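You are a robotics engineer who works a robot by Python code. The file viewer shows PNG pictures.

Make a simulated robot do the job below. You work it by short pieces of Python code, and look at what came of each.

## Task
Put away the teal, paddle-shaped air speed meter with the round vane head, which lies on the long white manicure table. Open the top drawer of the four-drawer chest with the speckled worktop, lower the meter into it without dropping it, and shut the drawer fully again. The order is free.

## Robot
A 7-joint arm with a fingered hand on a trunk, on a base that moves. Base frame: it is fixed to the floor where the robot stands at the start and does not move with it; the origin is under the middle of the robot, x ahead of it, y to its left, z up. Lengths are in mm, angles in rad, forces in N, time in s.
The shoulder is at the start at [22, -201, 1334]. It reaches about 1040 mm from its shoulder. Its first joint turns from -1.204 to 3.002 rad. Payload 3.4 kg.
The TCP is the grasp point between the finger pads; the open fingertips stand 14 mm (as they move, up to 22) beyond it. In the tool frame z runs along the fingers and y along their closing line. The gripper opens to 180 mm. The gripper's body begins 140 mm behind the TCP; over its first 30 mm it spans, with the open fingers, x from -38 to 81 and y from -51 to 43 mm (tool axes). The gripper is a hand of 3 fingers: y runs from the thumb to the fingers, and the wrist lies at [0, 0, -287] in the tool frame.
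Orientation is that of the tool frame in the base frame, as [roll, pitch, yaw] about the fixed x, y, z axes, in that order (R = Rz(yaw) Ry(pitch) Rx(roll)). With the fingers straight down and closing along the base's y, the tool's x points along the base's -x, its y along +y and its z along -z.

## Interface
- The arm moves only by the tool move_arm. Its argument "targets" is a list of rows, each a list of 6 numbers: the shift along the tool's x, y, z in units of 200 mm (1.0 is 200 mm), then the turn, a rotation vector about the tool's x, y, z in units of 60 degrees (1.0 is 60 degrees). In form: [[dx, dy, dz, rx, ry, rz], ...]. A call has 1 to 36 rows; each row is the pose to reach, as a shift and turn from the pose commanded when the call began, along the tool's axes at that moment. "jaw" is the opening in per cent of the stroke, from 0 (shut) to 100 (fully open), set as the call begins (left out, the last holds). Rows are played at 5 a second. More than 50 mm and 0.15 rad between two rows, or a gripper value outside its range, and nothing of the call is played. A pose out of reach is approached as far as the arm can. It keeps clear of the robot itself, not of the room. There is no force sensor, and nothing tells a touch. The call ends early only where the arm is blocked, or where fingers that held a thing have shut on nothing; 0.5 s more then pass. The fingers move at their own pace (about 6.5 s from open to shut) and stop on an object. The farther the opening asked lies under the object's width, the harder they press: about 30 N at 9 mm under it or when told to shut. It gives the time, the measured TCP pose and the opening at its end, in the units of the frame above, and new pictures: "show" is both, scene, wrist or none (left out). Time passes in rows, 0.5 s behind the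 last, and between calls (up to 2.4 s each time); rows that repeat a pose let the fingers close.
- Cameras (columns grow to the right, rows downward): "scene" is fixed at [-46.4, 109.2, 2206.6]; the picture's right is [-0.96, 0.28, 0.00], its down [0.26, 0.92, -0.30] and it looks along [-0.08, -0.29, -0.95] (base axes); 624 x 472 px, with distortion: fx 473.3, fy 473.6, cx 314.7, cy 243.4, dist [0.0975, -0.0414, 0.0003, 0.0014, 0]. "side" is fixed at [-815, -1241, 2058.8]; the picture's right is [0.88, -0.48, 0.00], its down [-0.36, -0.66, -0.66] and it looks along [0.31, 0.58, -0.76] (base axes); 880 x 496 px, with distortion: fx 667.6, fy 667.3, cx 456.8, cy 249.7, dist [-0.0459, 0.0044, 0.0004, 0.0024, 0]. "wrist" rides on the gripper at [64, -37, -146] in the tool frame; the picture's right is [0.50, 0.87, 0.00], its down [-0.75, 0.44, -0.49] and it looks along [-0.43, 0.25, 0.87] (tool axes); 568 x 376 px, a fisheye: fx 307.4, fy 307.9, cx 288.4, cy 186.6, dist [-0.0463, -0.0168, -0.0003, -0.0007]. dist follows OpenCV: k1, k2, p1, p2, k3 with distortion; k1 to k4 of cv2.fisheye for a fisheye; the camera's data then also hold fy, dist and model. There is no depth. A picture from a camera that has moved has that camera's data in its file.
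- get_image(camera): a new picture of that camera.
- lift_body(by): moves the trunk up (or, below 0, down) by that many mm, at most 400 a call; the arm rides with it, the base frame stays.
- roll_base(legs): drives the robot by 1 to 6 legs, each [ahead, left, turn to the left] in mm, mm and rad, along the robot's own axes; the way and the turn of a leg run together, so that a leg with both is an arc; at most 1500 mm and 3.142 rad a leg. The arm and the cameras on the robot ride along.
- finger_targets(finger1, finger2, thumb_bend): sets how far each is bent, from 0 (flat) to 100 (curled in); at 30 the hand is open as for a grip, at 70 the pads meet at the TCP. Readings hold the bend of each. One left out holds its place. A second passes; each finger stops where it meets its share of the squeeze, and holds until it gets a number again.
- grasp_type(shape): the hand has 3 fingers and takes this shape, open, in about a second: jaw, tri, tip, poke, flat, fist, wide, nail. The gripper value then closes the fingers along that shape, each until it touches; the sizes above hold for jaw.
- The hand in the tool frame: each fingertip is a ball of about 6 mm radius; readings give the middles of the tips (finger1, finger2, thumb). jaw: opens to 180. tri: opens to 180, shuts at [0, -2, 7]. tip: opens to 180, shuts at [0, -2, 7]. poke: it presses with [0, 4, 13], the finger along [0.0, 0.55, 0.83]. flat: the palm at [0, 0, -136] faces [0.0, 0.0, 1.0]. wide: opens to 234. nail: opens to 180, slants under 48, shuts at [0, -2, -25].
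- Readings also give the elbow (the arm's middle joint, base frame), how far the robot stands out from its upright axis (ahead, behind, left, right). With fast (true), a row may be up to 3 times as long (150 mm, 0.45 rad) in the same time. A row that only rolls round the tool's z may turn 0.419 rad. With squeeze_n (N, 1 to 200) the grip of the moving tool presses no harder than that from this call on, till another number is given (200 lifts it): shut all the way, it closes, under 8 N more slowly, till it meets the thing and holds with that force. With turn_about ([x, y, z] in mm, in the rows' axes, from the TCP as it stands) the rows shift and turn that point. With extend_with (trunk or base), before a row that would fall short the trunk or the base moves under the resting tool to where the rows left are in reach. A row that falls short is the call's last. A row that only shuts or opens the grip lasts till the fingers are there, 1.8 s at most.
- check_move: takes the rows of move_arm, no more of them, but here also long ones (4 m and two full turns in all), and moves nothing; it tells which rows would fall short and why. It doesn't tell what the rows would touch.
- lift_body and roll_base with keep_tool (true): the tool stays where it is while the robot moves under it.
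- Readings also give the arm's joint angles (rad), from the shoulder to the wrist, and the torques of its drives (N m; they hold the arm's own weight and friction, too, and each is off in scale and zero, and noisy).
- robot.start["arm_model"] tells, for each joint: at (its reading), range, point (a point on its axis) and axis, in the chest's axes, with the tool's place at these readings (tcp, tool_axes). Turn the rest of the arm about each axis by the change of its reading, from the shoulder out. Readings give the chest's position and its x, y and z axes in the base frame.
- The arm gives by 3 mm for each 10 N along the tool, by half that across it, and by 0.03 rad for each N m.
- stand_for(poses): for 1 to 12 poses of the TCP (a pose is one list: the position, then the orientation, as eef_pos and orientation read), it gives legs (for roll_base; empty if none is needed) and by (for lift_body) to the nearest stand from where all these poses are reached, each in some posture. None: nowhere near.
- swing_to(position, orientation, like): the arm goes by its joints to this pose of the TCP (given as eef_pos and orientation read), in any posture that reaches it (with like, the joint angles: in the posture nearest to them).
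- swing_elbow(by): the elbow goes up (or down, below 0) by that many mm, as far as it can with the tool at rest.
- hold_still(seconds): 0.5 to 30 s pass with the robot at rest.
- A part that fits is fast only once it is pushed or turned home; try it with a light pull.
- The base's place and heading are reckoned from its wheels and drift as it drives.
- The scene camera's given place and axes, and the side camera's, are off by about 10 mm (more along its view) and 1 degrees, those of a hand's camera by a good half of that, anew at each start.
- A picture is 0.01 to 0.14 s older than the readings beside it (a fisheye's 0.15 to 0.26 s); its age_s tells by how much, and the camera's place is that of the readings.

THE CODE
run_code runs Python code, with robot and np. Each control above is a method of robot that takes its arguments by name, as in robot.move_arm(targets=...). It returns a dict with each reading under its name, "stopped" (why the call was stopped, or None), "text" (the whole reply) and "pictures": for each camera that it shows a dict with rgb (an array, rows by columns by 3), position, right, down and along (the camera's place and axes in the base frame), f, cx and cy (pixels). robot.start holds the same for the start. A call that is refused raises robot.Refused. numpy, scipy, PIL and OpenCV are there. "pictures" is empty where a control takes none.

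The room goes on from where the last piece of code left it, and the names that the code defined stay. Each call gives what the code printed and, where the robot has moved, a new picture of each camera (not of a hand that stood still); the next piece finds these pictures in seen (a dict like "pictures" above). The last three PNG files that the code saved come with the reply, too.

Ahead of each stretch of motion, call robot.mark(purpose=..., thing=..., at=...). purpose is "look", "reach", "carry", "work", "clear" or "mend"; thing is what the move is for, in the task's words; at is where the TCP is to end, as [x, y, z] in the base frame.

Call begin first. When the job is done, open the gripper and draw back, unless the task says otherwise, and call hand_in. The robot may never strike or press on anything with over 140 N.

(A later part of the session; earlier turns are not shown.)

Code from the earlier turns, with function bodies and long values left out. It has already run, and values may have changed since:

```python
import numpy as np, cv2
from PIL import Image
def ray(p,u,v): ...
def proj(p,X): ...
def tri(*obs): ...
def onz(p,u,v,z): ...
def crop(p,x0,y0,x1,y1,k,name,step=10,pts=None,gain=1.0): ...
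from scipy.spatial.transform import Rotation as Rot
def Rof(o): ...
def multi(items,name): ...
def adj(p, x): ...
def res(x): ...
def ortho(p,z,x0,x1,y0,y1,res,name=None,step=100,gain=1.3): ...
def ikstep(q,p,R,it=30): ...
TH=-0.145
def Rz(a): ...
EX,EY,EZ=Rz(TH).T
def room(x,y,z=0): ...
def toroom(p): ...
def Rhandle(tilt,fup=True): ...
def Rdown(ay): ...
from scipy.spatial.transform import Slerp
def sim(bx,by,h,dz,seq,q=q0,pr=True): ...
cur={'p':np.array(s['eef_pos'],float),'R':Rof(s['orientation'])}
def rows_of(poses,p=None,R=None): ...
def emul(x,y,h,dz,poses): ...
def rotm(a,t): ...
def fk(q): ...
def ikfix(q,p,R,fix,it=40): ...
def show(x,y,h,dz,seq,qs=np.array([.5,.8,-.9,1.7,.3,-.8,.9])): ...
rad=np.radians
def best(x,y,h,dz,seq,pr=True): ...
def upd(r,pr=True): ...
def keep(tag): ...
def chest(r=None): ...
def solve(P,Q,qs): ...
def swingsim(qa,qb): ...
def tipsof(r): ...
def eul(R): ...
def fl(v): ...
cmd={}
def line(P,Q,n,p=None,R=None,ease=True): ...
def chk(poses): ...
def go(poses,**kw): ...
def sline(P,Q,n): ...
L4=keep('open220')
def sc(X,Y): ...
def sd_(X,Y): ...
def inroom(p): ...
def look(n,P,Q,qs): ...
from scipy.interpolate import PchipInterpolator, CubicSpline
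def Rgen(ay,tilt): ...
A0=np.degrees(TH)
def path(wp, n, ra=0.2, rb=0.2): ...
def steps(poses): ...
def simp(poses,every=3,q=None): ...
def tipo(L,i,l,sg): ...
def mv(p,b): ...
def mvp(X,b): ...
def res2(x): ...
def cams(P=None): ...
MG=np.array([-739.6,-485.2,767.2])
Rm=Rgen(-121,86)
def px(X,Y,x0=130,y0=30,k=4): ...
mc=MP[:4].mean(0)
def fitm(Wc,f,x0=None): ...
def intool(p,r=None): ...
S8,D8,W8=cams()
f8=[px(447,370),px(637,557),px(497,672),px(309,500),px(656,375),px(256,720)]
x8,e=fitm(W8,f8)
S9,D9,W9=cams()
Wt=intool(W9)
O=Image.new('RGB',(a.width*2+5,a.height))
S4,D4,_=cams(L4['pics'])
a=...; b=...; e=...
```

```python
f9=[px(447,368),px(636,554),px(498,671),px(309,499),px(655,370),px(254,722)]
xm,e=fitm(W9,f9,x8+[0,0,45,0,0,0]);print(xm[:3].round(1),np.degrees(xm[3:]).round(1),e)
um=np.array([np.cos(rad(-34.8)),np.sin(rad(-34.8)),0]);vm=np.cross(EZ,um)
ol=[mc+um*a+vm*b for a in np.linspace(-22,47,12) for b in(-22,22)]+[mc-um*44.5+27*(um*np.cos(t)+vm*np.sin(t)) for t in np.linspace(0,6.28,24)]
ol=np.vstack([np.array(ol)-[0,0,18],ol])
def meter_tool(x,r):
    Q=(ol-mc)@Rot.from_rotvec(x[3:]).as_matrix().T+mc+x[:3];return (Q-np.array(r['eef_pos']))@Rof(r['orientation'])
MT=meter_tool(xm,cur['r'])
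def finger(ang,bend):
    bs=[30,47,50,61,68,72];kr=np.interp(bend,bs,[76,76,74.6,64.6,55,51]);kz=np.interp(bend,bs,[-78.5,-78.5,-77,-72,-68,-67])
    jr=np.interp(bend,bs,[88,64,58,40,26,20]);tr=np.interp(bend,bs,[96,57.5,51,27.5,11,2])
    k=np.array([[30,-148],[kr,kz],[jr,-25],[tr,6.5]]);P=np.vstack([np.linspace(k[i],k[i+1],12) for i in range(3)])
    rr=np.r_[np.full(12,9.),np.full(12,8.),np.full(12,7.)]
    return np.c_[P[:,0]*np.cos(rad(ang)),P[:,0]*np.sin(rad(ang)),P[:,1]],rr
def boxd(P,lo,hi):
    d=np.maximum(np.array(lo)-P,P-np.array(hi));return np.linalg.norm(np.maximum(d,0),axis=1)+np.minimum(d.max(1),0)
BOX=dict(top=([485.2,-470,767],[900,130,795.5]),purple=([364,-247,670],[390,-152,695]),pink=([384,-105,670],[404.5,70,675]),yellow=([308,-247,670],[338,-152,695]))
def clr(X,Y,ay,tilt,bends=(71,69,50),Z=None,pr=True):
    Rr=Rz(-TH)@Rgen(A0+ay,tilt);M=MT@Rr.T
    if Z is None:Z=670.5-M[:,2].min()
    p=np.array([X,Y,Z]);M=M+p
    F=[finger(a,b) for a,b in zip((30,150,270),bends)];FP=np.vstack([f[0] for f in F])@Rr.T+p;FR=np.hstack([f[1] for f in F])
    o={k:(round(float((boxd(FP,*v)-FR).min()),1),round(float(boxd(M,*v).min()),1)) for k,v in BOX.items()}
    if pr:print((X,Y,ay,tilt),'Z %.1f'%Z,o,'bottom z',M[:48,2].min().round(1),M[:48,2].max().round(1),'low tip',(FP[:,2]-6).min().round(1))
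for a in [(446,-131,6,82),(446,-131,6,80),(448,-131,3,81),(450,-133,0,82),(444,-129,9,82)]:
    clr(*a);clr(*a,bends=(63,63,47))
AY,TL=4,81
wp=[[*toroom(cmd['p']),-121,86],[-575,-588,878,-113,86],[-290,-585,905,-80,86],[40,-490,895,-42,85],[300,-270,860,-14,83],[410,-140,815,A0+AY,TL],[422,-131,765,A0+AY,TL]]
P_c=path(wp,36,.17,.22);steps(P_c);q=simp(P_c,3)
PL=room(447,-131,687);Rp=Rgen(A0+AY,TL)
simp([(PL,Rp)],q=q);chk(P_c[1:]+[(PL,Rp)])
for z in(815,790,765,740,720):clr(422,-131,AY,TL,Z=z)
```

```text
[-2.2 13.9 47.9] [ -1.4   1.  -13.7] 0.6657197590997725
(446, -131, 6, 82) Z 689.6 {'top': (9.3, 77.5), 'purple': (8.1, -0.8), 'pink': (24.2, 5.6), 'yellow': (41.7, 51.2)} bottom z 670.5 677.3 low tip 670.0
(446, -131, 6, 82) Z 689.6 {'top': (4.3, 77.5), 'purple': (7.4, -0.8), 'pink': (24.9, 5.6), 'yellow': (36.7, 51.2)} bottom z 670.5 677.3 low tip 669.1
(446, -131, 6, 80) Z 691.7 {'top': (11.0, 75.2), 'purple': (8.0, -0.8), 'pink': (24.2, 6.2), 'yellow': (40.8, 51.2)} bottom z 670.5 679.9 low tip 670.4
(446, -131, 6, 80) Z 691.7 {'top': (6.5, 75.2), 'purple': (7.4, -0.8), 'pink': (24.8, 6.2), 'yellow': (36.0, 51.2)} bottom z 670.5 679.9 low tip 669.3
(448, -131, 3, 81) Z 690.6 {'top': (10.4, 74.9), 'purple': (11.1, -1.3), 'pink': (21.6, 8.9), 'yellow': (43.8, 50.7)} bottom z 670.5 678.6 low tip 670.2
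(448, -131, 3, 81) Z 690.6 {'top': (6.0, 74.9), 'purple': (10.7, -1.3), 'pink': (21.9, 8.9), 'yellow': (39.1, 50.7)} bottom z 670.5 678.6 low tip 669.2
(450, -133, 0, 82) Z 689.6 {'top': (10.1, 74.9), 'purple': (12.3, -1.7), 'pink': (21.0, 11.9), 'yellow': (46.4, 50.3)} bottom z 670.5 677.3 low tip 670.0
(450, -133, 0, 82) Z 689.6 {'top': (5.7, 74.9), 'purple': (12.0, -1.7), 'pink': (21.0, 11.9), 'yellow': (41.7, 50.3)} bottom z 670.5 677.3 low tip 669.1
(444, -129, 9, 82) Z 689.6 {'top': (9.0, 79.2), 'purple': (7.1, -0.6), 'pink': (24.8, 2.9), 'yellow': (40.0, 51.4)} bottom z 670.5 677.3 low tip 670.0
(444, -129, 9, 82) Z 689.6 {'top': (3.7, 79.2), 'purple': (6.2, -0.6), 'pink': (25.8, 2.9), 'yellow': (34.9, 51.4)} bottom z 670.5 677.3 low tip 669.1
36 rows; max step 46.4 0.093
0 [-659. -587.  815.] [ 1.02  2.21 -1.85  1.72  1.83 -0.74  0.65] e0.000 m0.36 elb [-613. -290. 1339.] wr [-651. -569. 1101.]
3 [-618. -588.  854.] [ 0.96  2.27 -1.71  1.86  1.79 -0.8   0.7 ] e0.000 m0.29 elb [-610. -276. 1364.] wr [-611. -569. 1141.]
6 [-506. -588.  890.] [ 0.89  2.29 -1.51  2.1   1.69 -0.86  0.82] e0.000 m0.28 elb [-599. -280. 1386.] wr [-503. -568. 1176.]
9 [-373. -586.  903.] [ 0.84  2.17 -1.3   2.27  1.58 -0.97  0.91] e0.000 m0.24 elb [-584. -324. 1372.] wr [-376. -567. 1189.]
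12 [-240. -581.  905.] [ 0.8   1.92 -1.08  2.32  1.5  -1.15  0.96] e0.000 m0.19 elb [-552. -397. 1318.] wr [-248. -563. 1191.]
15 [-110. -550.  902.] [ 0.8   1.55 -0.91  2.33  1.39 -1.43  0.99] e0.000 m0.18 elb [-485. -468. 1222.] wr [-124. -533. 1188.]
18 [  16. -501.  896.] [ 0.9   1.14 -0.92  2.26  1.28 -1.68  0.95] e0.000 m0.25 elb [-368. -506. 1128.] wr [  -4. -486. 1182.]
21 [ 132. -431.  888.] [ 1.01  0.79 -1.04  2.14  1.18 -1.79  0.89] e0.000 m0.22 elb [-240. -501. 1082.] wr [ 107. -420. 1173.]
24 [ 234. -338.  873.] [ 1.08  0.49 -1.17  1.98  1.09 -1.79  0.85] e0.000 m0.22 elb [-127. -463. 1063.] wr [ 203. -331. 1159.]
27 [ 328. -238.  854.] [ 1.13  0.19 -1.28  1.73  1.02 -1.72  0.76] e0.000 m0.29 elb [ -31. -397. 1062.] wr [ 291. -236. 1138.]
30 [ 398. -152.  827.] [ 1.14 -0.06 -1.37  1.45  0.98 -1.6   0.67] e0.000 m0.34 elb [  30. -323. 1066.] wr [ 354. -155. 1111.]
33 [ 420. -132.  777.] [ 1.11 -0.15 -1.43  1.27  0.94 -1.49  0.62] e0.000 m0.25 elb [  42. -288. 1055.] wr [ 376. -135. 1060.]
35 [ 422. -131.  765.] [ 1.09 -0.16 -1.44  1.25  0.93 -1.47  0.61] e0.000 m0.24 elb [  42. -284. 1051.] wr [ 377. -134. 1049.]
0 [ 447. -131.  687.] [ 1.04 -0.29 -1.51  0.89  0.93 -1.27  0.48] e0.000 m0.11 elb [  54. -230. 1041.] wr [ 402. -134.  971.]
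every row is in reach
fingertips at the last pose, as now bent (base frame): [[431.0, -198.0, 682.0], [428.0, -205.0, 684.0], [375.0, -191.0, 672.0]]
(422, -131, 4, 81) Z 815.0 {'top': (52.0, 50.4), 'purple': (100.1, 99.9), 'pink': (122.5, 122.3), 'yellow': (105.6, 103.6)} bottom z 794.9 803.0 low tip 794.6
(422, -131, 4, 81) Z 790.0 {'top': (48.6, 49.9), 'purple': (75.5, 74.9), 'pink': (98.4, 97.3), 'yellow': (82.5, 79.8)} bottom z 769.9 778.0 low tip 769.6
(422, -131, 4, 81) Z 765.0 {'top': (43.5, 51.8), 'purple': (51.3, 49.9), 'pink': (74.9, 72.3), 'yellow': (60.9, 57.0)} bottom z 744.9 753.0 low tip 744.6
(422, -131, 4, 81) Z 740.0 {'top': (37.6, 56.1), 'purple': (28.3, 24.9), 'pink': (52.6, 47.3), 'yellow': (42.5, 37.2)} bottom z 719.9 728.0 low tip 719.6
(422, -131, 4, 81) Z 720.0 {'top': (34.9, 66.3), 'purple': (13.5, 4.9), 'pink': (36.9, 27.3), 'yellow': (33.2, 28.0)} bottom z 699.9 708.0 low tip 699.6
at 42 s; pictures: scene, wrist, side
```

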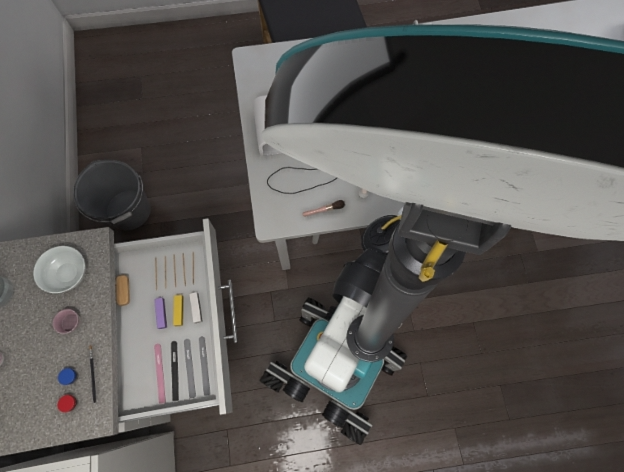

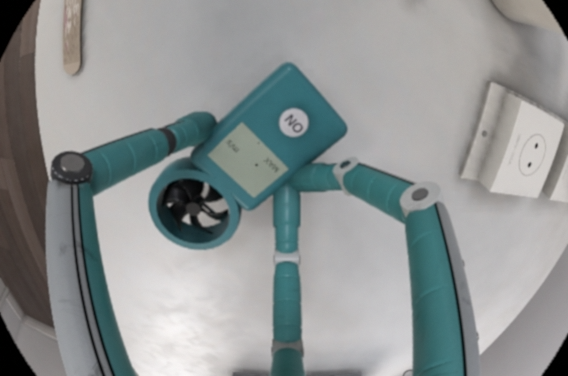

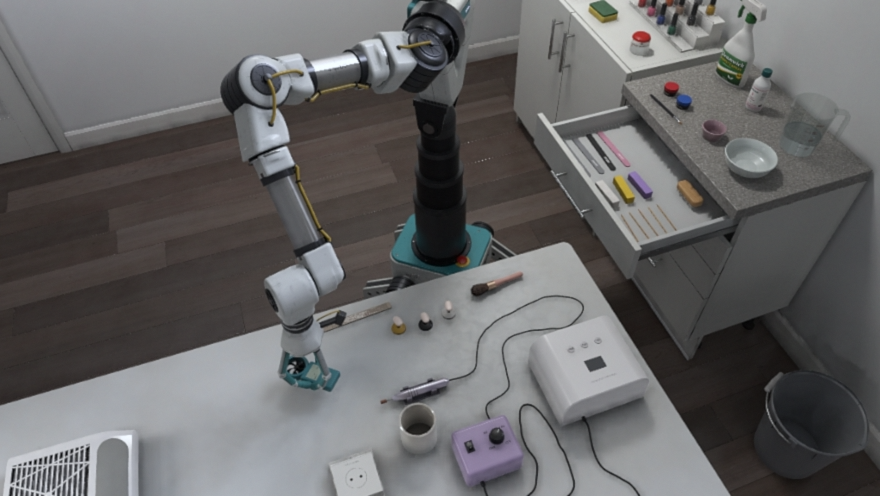

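```python
BOX.update(stick=([384,-392,670],[392,-279,675]),nbrush=([470,-342,670],[510,-243,705]),black=([336,-108,670],[356,70,675]),wallA=([200,-440,670],[600,-420,735]),wallB=([200,78,670],[600,98,735]))
FF={b:[finger(a,k) for a,k in zip((30,150,270),b)] for b in[(71,69,50),(65,65,47)]}
FPall=np.vstack([f[0] for F in FF.values() for f in F]);FRall=np.hstack([f[1] for F in FF.values() for f in F])
out=[]
for tilt in (82,80):
  for ay in range(-30,21,3):
    Rr=Rz(-TH)@Rgen(A0+ay,tilt);M=MT@Rr.T;FP=FPall@Rr.T;Z=670.5-M[:,2].min()-1.5
    A=np.vstack([M,FP]);RR=np.r_[np.zeros(len(M)),FRall]
    for X in range(440,470,2):
      for Y in list(range(-150,-90,4))+list(range(-290,-250,4)):
        d={k:(boxd(A+[X,Y,Z],*v)-RR).min() for k,v in BOX.items()}
        out.append((min(d.values()),X,Y,ay,tilt))
out.sort(reverse=True)
for o in out[:8]+[o for o in out if o[4]==82][:5]:print(round(o[0],1),end=' ');clr(*o[1:],bends=(65,65,47))
```

```text
3.6 (456, -118, 0, 80) Z 691.7 {'top': (3.3, 70.9), 'purple': (27.1, 4.4), 'pink': (6.0, 13.3), 'yellow': (53.0, 56.4), 'stick': (150.9, 95.9), 'nbrush': (85.2, 68.2), 'black': (35.7, 58.1), 'wallA': (243.6, 232.8), 'wallB': (139.0, 144.4)} bottom z 670.5 679.9 low tip 669.3
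3.6 (456, -122, 0, 80) Z 691.7 {'top': (3.3, 70.9), 'purple': (23.1, 4.4), 'pink': (10.0, 14.8), 'yellow': (50.9, 56.4), 'stick': (147.6, 92.0), 'nbrush': (81.6, 64.6), 'black': (36.8, 59.4), 'wallA': (239.7, 228.8), 'wallB': (142.9, 148.4)} bottom z 670.5 679.9 low tip 669.3
3.6 (456, -126, 0, 80) Z 691.7 {'top': (3.3, 70.9), 'purple': (19.1, 4.4), 'pink': (14.0, 15.7), 'yellow': (48.9, 56.4), 'stick': (144.5, 88.2), 'nbrush': (78.0, 61.1), 'black': (38.2, 60.6), 'wallA': (235.7, 224.8), 'wallB': (146.8, 152.4)} bottom z 670.5 679.9 low tip 669.3
3.6 (456, -130, 0, 80) Z 691.7 {'top': (3.3, 70.9), 'purple': (15.2, 4.4), 'pink': (18.0, 17.0), 'yellow': (47.2, 56.4), 'stick': (141.3, 84.4), 'nbrush': (74.5, 57.7), 'black': (40.0, 61.8), 'wallA': (231.7, 220.8), 'wallB': (150.7, 156.4)} bottom z 670.5 679.9 low tip 669.3
3.6 (456, -134, 0, 80) Z 691.7 {'top': (3.3, 70.9), 'purple': (11.2, 4.4), 'pink': (22.0, 18.2), 'yellow': (45.7, 56.4), 'stick': (138.1, 80.6), 'nbrush': (70.9, 54.3), 'black': (42.0, 63.1), 'wallA': (227.8, 216.8), 'wallB': (154.7, 160.4)} bottom z 670.5 679.9 low tip 669.3
3.6 (456, -138, 0, 80) Z 691.7 {'top': (3.3, 70.9), 'purple': (7.3, 4.4), 'pink': (26.0, 19.3), 'yellow': (44.5, 56.4), 'stick': (134.2, 76.9), 'nbrush': (67.3, 51.1), 'black': (44.2, 64.2), 'wallA': (223.8, 212.8), 'wallB': (158.6, 164.4)} bottom z 670.5 679.9 low tip 669.3
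3.5 (448, -110, 9, 80) Z 691.7 {'top': (3.5, 75.3), 'purple': (25.0, 3.5), 'pink': (6.7, 4.1), 'yellow': (45.9, 55.5), 'stick': (153.0, 98.9), 'nbrush': (94.9, 71.3), 'black': (29.6, 51.5), 'wallA': (254.9, 235.9), 'wallB': (129.2, 141.1)} bottom z 670.5 679.9 low tip 669.3
3.5 (448, -114, 9, 80) Z 691.7 {'top': (3.5, 75.3), 'purple': (21.0, 3.5), 'pink': (10.7, 4.7), 'yellow': (43.7, 55.5), 'stick': (149.0, 95.0), 'nbrush': (91.3, 67.8), 'black': (31.0, 52.1), 'wallA': (250.9, 231.9), 'wallB': (133.1, 145.1)} bottom z 670.5 679.9 low tip 669.3
2.9 (450, -110, 6, 82) Z 689.6 {'top': (2.2, 76.1), 'purple': (28.4, 3.2), 'pink': (3.9, 5.4), 'yellow': (49.9, 55.2), 'stick': (156.0, 100.1), 'nbrush': (92.9, 73.0), 'black': (30.1, 52.1), 'wallA': (253.6, 237.5), 'wallB': (128.9, 139.5)} bottom z 670.5 677.3 low tip 669.1
2.9 (450, -114, 6, 82) Z 689.6 {'top': (2.2, 76.1), 'purple': (24.4, 3.2), 'pink': (7.9, 6.4), 'yellow': (47.6, 55.2), 'stick': (152.0, 96.2), 'nbrush': (89.4, 69.5), 'black': (31.1, 52.9), 'wallA': (249.6, 233.5), 'wallB': (132.8, 143.5)} bottom z 670.5 677.3 low tip 669.1
2.9 (450, -118, 6, 82) Z 689.6 {'top': (2.2, 76.1), 'purple': (20.4, 3.2), 'pink': (11.9, 6.8), 'yellow': (45.5, 55.2), 'stick': (148.0, 92.3), 'nbrush': (85.8, 66.2), 'black': (32.6, 53.7), 'wallA': (245.6, 229.5), 'wallB': (136.7, 147.5)} bottom z 670.5 677.3 low tip 669.1
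2.9 (450, -122, 6, 82) Z 689.6 {'top': (2.2, 76.1), 'purple': (16.4, 3.2), 'pink': (15.9, 8.0), 'yellow': (43.6, 55.2), 'stick': (144.0, 88.4), 'nbrush': (82.2, 62.8), 'black': (34.4, 54.6), 'wallA': (241.7, 225.5), 'wallB': (140.6, 151.5)} bottom z 670.5 677.3 low tip 669.1
2.9 (450, -126, 6, 82) Z 689.6 {'top': (2.2, 76.1), 'purple': (12.4, 3.2), 'pink': (19.9, 8.6), 'yellow': (42.0, 55.2), 'stick': (140.0, 84.5), 'nbrush': (78.6, 59.6), 'black': (36.5, 55.3), 'wallA': (237.7, 221.5), 'wallB': (144.6, 155.5)} bottom z 670.5 677.3 low tip 669.1
at 42 s; pictures: none, as the robot has not moved
```

```python
wp=[[*toroom(cmd['p']),-121,86],[-575,-588,878,-113,86],[-290,-585,905,-80,86],[40,-490,895,-42,85],[300,-270,860,-16,81],[415,-138,810,A0+2,77],[442,-127,750,A0+2,76]]
P_c=path(wp,36,.17,.22);steps(P_c)
for P,Q in P_c[-6:]:clr(*toroom(P)[:2],2,76,Z=P[2])
c_=robot.check_move(targets=rows_of(P_c[1:]+[(room(456,-126,688),Rgen(A0+2,81))],cmd['p'],cmd['R']))['text'];print(c_)
if c_.startswith('every'):
    robot.mark(purpose='carry',thing='teal air speed meter',at=fl(room(454,-126,689).round()))
    go(P_c)
```

```text
36 rows; max step 47.1 0.094
(np.float64(410.1), np.float64(-141.0), 2, 76) Z 814.4 {'top': (63.4, 60.0), 'purple': (94.2, 94.7), 'pink': (121.4, 119.4), 'yellow': (97.1, 95.6), 'stick': (176.4, 137.1), 'nbrush': (143.7, 123.8), 'black': (118.8, 120.9), 'wallA': (268.7, 217.0), 'wallB': (218.4, 178.9)} bottom z 789.2 803.9 low tip 789.8
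(np.float64(425.4), np.float64(-132.6), 2, 76) Z 794.4 {'top': (46.6, 44.1), 'purple': (75.6, 74.1), 'pink': (98.1, 98.8), 'yellow': (84.6, 80.5), 'stick': (169.4, 124.8), 'nbrush': (131.5, 103.8), 'black': (99.3, 104.2), 'wallA': (265.6, 220.7), 'wallB': (201.0, 165.0)} bottom z 769.1 783.8 low tip 769.7
(np.float64(433.3), np.float64(-129.1), 2, 76) Z 775.4 {'top': (37.9, 36.3), 'purple': (58.3, 55.1), 'pink': (78.7, 79.6), 'yellow': (73.7, 67.7), 'stick': (162.3, 113.1), 'nbrush': (121.5, 88.6), 'black': (82.8, 89.2), 'wallA': (260.2, 221.6), 'wallB': (187.7, 157.9)} bottom z 750.1 764.8 low tip 750.7
(np.float64(438.2), np.float64(-127.6), 2, 76) Z 761.3 {'top': (31.5, 35.0), 'purple': (45.8, 41.1), 'pink': (64.9, 65.5), 'yellow': (67.3, 60.3), 'stick': (157.3, 105.3), 'nbrush': (115.2, 78.8), 'black': (71.8, 79.4), 'wallA': (256.0, 222.3), 'wallB': (178.8, 155.2)} bottom z 736.1 750.8 low tip 736.7
(np.float64(441.1), np.float64(-127.1), 2, 76) Z 752.8 {'top': (27.7, 32.9), 'purple': (38.7, 32.6), 'pink': (56.8, 57.1), 'yellow': (64.6, 57.2), 'stick': (154.5, 101.1), 'nbrush': (111.8, 73.5), 'black': (65.9, 74.3), 'wallA': (253.5, 222.7), 'wallB': (174.1, 154.5)} bottom z 727.6 742.3 low tip 728.2
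(np.float64(442.0), np.float64(-127.0), 2, 76) Z 750.0 {'top': (26.5, 32.7), 'purple': (36.4, 29.8), 'pink': (54.1, 54.3), 'yellow': (63.8, 56.4), 'stick': (153.6, 99.7), 'nbrush': (110.6, 71.9), 'black': (64.1, 72.7), 'wallA': (252.6, 222.8), 'wallB': (172.6, 154.4)} bottom z 724.8 739.4 low tip 725.4
every row is in reach
fingertips at the last pose, as now bent (base frame): [[441.0, -194.0, 683.0], [438.0, -201.0, 685.0], [385.0, -185.0, 673.0]]
t 50.1 stopped None pos [419.4, -188.9, 750.0] room [ 442.3 -126.3  750. ] ori [2.894, 0.004, 1.465] w 47.8 
 q [1.073, -0.154, -1.487, 1.251, 0.852, -1.361, 0.682] tq [17.39, -5.19, 6.82, 6.43, -1.43, 0.12, 0.19] elbow [  38.9 -283.1 1044.9] base [-163.0, 48.1, -0.828] 
 tips [[-3.2, 6.2, 5.6], [-9.6, 4.2, 3.9], [0.0, -50.1, 6.8]] [72.0, 69.0, 50.0]
 miss [ 0.4  0.6 -0. ] 0.0067
at 50 s; pictures: scene, wrist, side
```

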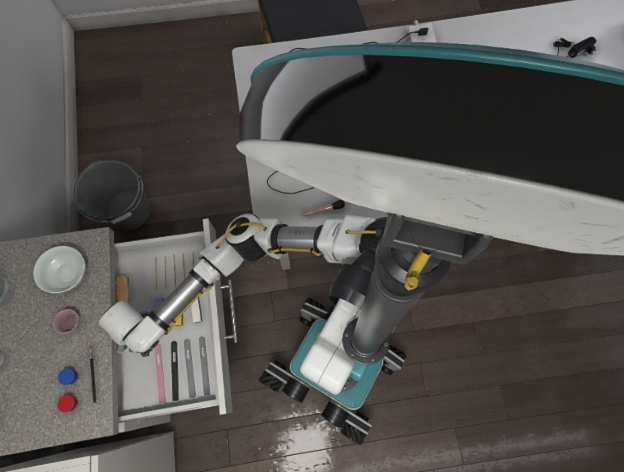

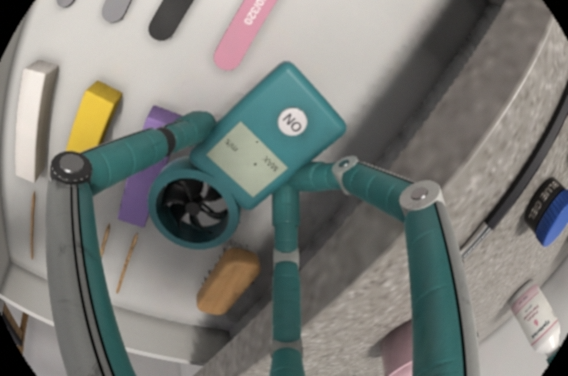

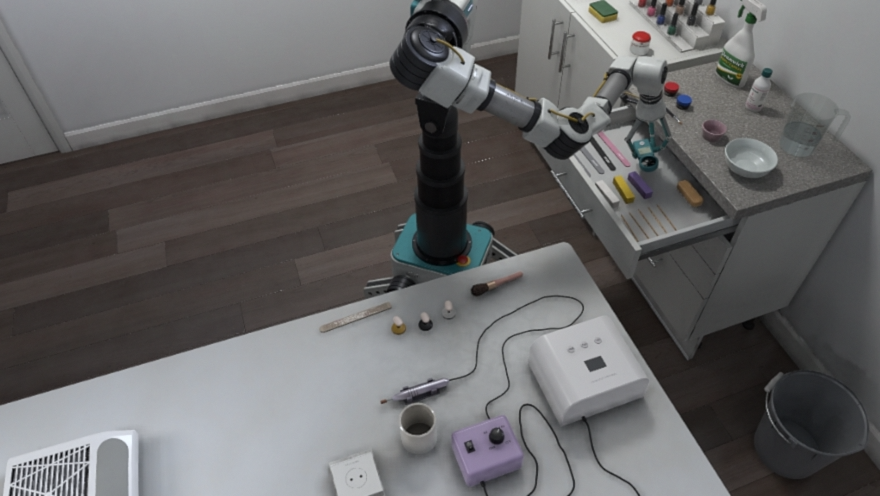

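```python
L10=keep('overdrawer')
Sx,Dx,Wx=cams()
E=[room(485.2,y,z) for y in range(-300,60,12) for z in(767,795.5)]+[room(x,y,695) for x,y in[(364,-152),(389,-152),(367,-247),(392,-247)]]+[room(395+10*np.cos(t),-98-10*np.sin(t),675) for t in np.linspace(0,3.14,6)]+[room(389.5,-280,673)]
crop(Wx,0,0,568,376,3,'a.png',pts=proj(Wx,E),step=20,gain=1.2)
Mw=MT@cur['R'].T+cur['p']
crop(Dx,600,90,700,215,8,'b.png',pts=proj(Dx,Mw[48:]),gain=1.3)
crop(Wx,130,30,400,280,4,'c.png',pts=f9,gain=1.3)
```

```text
at 50 s; pictures: a.png, b.png, c.png
```

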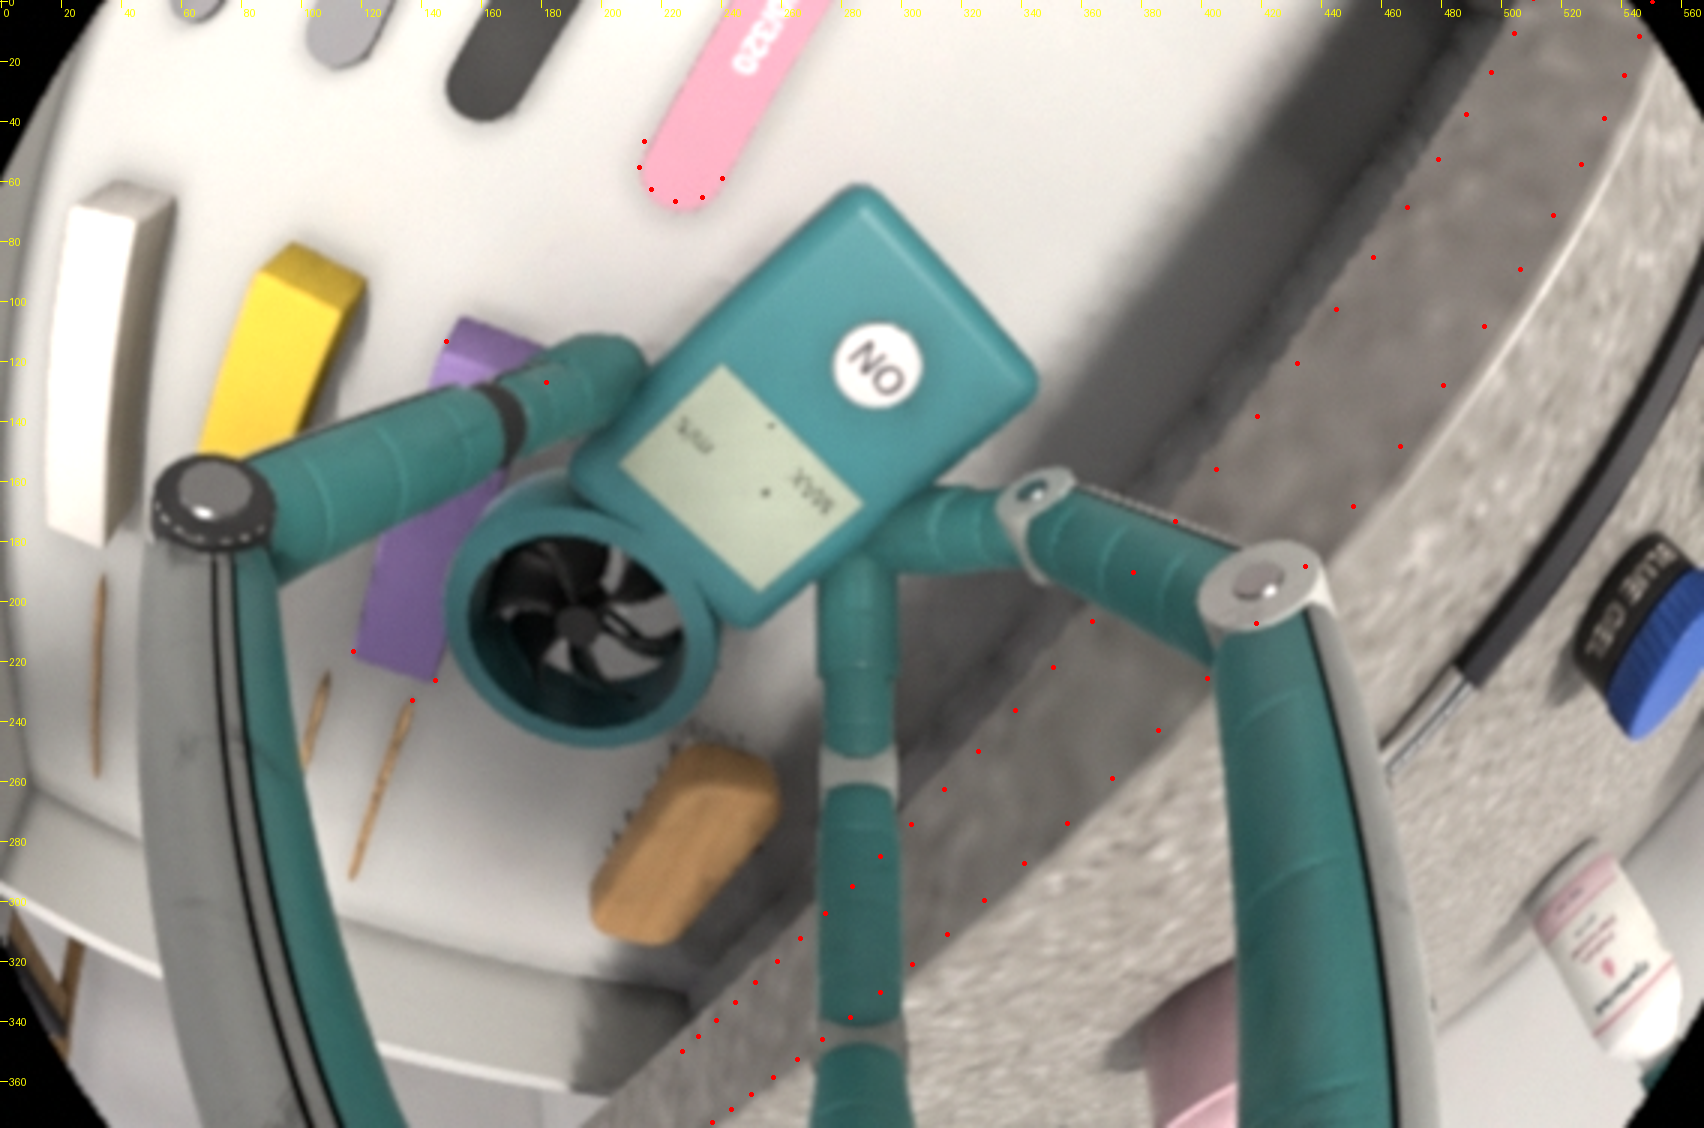

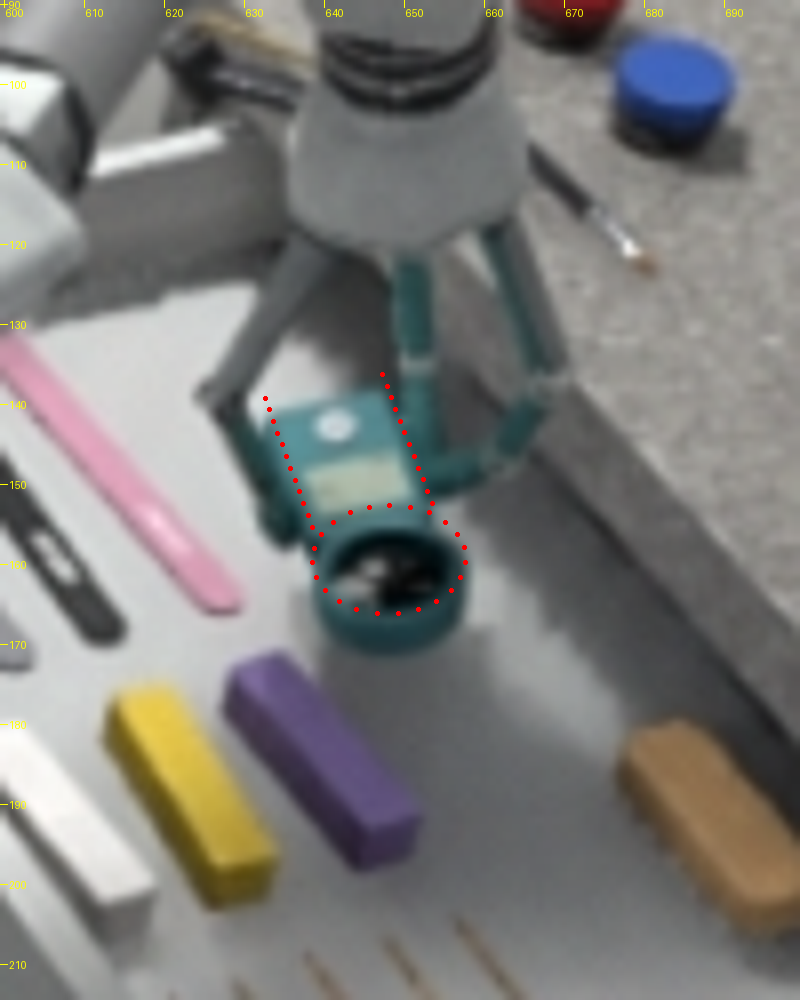

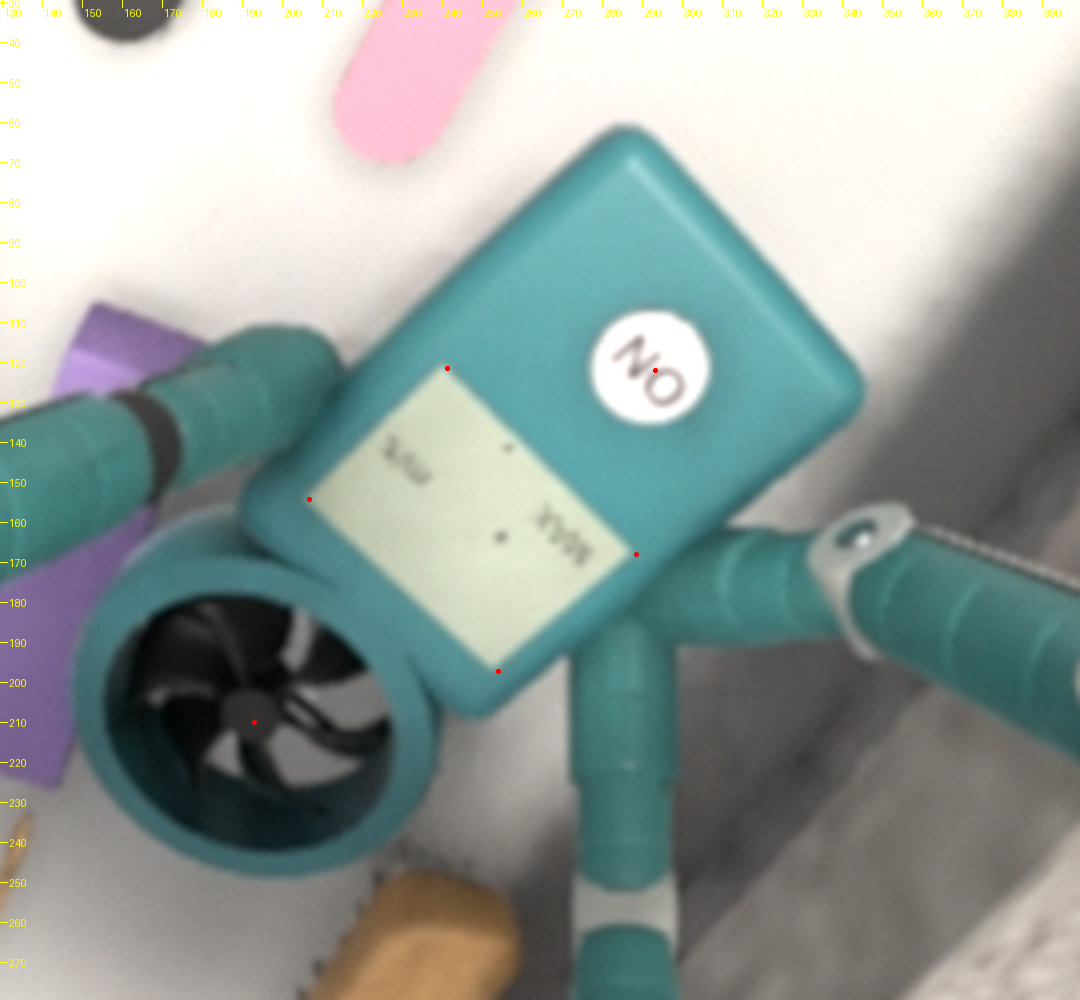

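```python
w3=lambda X,Y:(X/3-.5,Y/3-.5)
for n,a,b in [('yel1',(257,272),(115,690)),('yel2',(338,310),(165,683)),('pur -Y front',(355,656),(366,826)),('pur -Y rear',(434,681),(420,816)),('pur +Y front',(449,349),(232,662)),('stick',(413,700),(458,916)),('pink end',(668,208),(225,611)),('black end',(472,120),(108,644))]:
    X,e=tri((Wx,*w3(*a)),(Dx,*px(*b,600,90,8)));print(n,toroom(X),e)
nT=np.cross(MT[22]-MT[0],MT[1]-MT[0]);nT/=np.linalg.norm(nT);nT*=-np.sign(nT[2])   # meter's up, tool frame
uT=MT[22]-MT[0];uT/=np.linalg.norm(uT);print(nT,uT)
def Rmet(a,phi):
    # meter's tail along room +Y turned a deg to the rear; rolled phi deg (rear edge up)
    u=np.array([np.sin(rad(a)),np.cos(rad(a)),0]);rear=np.cross(u,EZ);n=EZ*np.cos(rad(phi))-rear*np.sin(rad(phi))
    return np.stack([u,np.cross(n,u),n],1)@np.stack([uT,np.cross(nT,uT),nT],1).T
BOX['top']=([485.5,-470,763],[900,130,799]);BOX['purple']=([365,-247,670],[391,-152,696])
def clr2(p,Rr,bends=(71,69,50)):
    p=np.array(p,float);M=MT@Rr.T+p;F=[finger(a,b) for a,b in zip((30,150,270),bends)];FP=np.vstack([f[0] for f in F])@Rr.T+p;FR=np.hstack([f[1] for f in F])
    print(p.round(1),{k:(round(float((boxd(FP,*BOX[k])-FR).min()),1),round(float(boxd(M,*BOX[k]).min()),1)) for k in('top','purple','pink')},'bottom',M[:48,2].min().round(1),M[:48,2].max().round(1),'tip',(FP[:,2]-6).min().round(1),'z_tool',Rr[:,2].round(3))
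for a in (10,14,18):
  for phi in(7,10):
    X=450+(a-10)*.8;clr2([X,-126,688],Rmet(a,phi));clr2([X,-126,688],Rmet(a,phi),(66,66,47))
```

```text
yel1 [ 315.4 -152.3  698. ] [0.2, 0.2]
yel2 [ 336.9 -154.   696. ] [0.6, 0.6]
pur -Y front [ 367.1 -246.   696.8] [0.7, 0.7]
pur -Y rear [ 390.4 -246.7  694.7] [1.2, 1.2]
pur +Y front [ 365.2 -152.8  696.4] [0.1, 0.1]
stick [ 389.9 -279.2  673.6] [0.4, 0.4]
pink end [ 395.4 -108.5  674.6] [2.4, 2.4]
black end [ 344.6 -108.5  673.2] [2.1, 2.1]
[ 0.00876725  0.04092057 -0.99912394] [0.9517069  0.30629616 0.02089597]
[ 450. -126.  688.] {'top': (4.8, 75.2), 'purple': (11.4, 3.6), 'pink': (21.1, 8.9)} bottom 668.9 675.5 tip 667.6 z_tool [ 0.159 -0.007 -0.987]
[ 450. -126.  688.] {'top': (2.5, 75.2), 'purple': (10.5, 3.6), 'pink': (22.0, 8.9)} bottom 668.9 675.5 tip 666.6 z_tool [ 0.159 -0.007 -0.987]
[ 450. -126.  688.] {'top': (8.3, 75.2), 'purple': (10.8, 3.7), 'pink': (21.3, 10.2)} bottom 666.6 676.0 tip 665.2 z_tool [ 0.21  -0.016 -0.978]
[ 450. -126.  688.] {'top': (6.3, 75.2), 'purple': (9.7, 3.7), 'pink': (22.2, 10.2)} bottom 666.6 676.0 tip 663.8 z_tool [ 0.21  -0.016 -0.978]
[ 453.2 -126.   688. ] {'top': (4.6, 73.3), 'purple': (15.7, 3.5), 'pink': (17.7, 12.4)} bottom 668.9 675.5 tip 667.6 z_tool [ 0.158 -0.018 -0.987]
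[ 453.2 -126.   688. ] {'top': (2.5, 73.3), 'purple': (14.9, 3.5), 'pink': (18.1, 12.4)} bottom 668.9 675.5 tip 666.6 z_tool [ 0.158 -0.018 -0.987]
[ 453.2 -126.   688. ] {'top': (8.1, 73.3), 'purple': (15.0, 3.7), 'pink': (17.8, 13.7)} bottom 666.6 676.0 tip 665.2 z_tool [ 0.208 -0.03  -0.978]
[ 453.2 -126.   688. ] {'top': (6.3, 73.3), 'purple': (14.4, 3.7), 'pink': (18.3, 13.7)} bottom 666.6 676.0 tip 663.8 z_tool [ 0.208 -0.03  -0.978]
[ 456.4 -126.   688. ] {'top': (4.4, 71.8), 'purple': (20.0, 3.6), 'pink': (14.3, 16.0)} bottom 668.9 675.5 tip 667.6 z_tool [ 0.156 -0.029 -0.987]
[ 456.4 -126.   688. ] {'top': (2.6, 71.8), 'purple': (19.4, 3.6), 'pink': (14.2, 16.0)} bottom 668.9 675.5 tip 666.6 z_tool [ 0.156 -0.029 -0.987]
[ 456.4 -126.   688. ] {'top': (7.9, 71.8), 'purple': (19.5, 3.7), 'pink': (14.3, 17.2)} bottom 666.6 676.0 tip 665.2 z_tool [ 0.205 -0.045 -0.978]
[ 456.4 -126.   688. ] {'top': (6.2, 71.8), 'purple': (19.1, 3.7), 'pink': (14.3, 17.2)} bottom 666.6 676.0 tip 663.8 z_tool [ 0.205 -0.045 -0.978]
at 50 s; pictures: none, as the robot has not moved
```

```python
def via(keys,us):
    # keys: (t, room pos, R in base axes)
    t=[k[0] for k in keys];f=PchipInterpolator(t,np.array([k[1] for k in keys],float));sl=Slerp(t,Rot.from_matrix([k[2] for k in keys]))
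    return [(room(*f(u)),sl(u).as_matrix()) for u in us]
RB=lambda a,phi:Rz(TH)@Rmet(a,phi)
keys=[(0,toroom(cmd['p']),cmd['R']),(.5,[452.5,-126.5,721],RB(14,12)),(.8,[453,-126.5,701],RB(14,9.5)),(1,[453,-126.5,688.8],RB(14,7.5))]
P_d=via(keys,[.05,.15,.27,.39,.51,.62,.72,.81,.88,.94,.98,1])
for P,Q in P_d:clr2(toroom(P),Rz(-TH)@Q)
c_=robot.check_move(targets=rows_of(P_d,cmd['p'],cmd['R']))['text'];print(c_)
if c_.startswith('every'):go(P_d)
```

```text
[ 443.6 -126.9  747.3] {'top': (24.4, 31.3), 'purple': (33.3, 26.3), 'pink': (51.7, 51.6)} bottom 722.3 736.5 tip 722.7 z_tool [ 0.242  0.004 -0.97 ]
[ 446.6 -126.8  741.8] {'top': (20.6, 31.0), 'purple': (29.3, 21.3), 'pink': (46.9, 46.3)} bottom 717.3 730.6 tip 717.2 z_tool [ 0.241 -0.006 -0.97 ]
[ 449.6 -126.6  734.9] {'top': (16.6, 33.0), 'purple': (25.2, 15.4), 'pink': (41.1, 40.0)} bottom 711.0 723.2 tip 710.4 z_tool [ 0.241 -0.017 -0.97 ]
[ 451.6 -126.5  727.8] {'top': (12.6, 37.5), 'purple': (21.7, 10.2), 'pink': (35.5, 33.7)} bottom 704.4 715.6 tip 703.3 z_tool [ 0.241 -0.028 -0.97 ]
[ 452.5 -126.5  720.4] {'top': (11.1, 43.7), 'purple': (19.1, 7.0), 'pink': (30.2, 27.2)} bottom 697.6 708.7 tip 696.0 z_tool [ 0.24  -0.038 -0.97 ]
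[ 452.8 -126.5  713.1] {'top': (9.7, 50.0), 'purple': (17.8, 6.7), 'pink': (25.7, 21.7)} bottom 691.0 701.2 tip 689.5 z_tool [ 0.225 -0.034 -0.974]
[ 453.  -126.5  706.3] {'top': (8.4, 56.1), 'purple': (16.8, 6.5), 'pink': (22.2, 17.1)} bottom 684.8 694.3 tip 683.3 z_tool [ 0.211 -0.031 -0.977]
[ 453.  -126.5  700.4] {'top': (7.5, 61.6), 'purple': (16.1, 3.7), 'pink': (19.9, 14.2)} bottom 679.5 688.3 tip 678.1 z_tool [ 0.198 -0.028 -0.98 ]
[ 453.  -126.5  696. ] {'top': (6.6, 65.7), 'purple': (15.7, 3.4), 'pink': (18.8, 13.0)} bottom 675.6 683.8 tip 674.2 z_tool [ 0.186 -0.025 -0.982]
[ 453.  -126.5  692.4] {'top': (5.9, 69.1), 'purple': (15.4, 3.4), 'pink': (18.3, 12.7)} bottom 672.5 680.1 tip 671.1 z_tool [ 0.176 -0.022 -0.984]
[ 453.  -126.5  690. ] {'top': (5.4, 71.4), 'purple': (15.3, 3.4), 'pink': (18.2, 12.6)} bottom 670.4 677.6 tip 669.0 z_tool [ 0.17  -0.021 -0.985]
[ 453.  -126.5  688.8] {'top': (5.2, 72.6), 'purple': (15.2, 3.4), 'pink': (18.2, 12.5)} bottom 669.3 676.4 tip 668.0 z_tool [ 0.166 -0.02  -0.986]
every row is in reach
fingertips at the last pose, as now bent (base frame): [[436.0, -194.0, 685.0], [434.0, -201.0, 686.0], [382.0, -187.0, 674.0]]
t 52.8 stopped None pos [429.6, -191.3, 693.1] room [ 452.7 -127.2  693.1] ori [2.98, 0.034, 1.496] w 48.0 
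 q [1.052, -0.314, -1.534, 0.894, 0.908, -1.283, 0.511] tq [13.27, -6.17, 2.63, 4.63, 0.41, -0.06, 0.24] elbow [  56.9 -223.3 1045.9] base [-163.0, 48.0, -0.828] 
 tips [[-3.2, 6.2, 5.6], [-9.6, 4.2, 3.9], [-0.7, -51.4, 5.7]] [72.0, 69.0, 49.0]
 miss [-0.4 -0.7  4.3] 0.0061
at 53 s; pictures: scene, wrist, side
```

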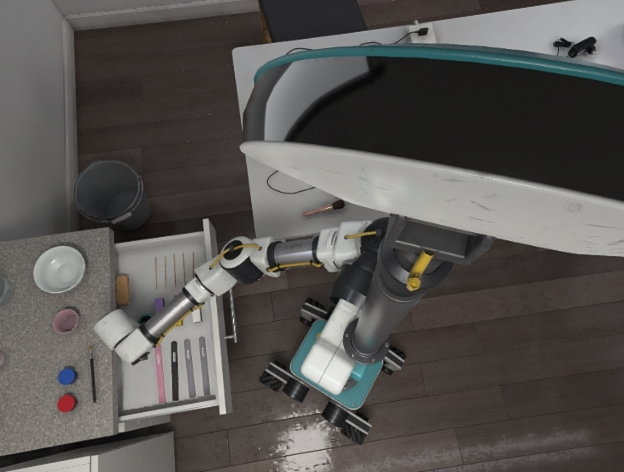

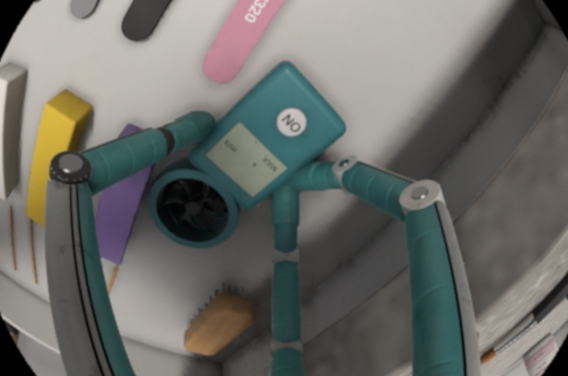

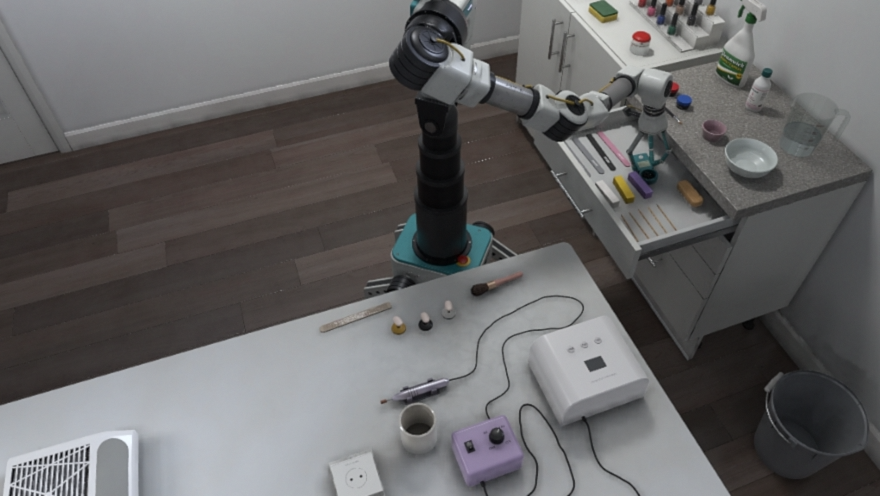

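```python
L11=keep('down')
robot.mark(purpose='clear',thing='teal air speed meter',at=fl(room(420,-130,800).round()))
r=upd(robot.finger_targets(finger1=63,finger2=63,thumb_bend=47))
```

```text
t 54.2 stopped None pos [428.5, -189.2, 693.6] room [ 451.3 -125.3  693.6] ori [2.994, 0.032, 1.496] w 55.8 
 q [1.056, -0.325, -1.532, 0.878, 0.918, -1.292, 0.503] tq [14.43, -5.67, 2.96, 4.21, -1.05, 1.36, 0.22] elbow [  59.4 -221.5 1048.6] base [-163.2, 48.1, -0.828] 
 tips [[13.9, 14.9, 6.4], [-18.6, 11.3, 7.4], [0.1, -54.6, 7.0]] [64.0, 63.0, 48.0]
at 54 s; pictures: scene, wrist, side
```

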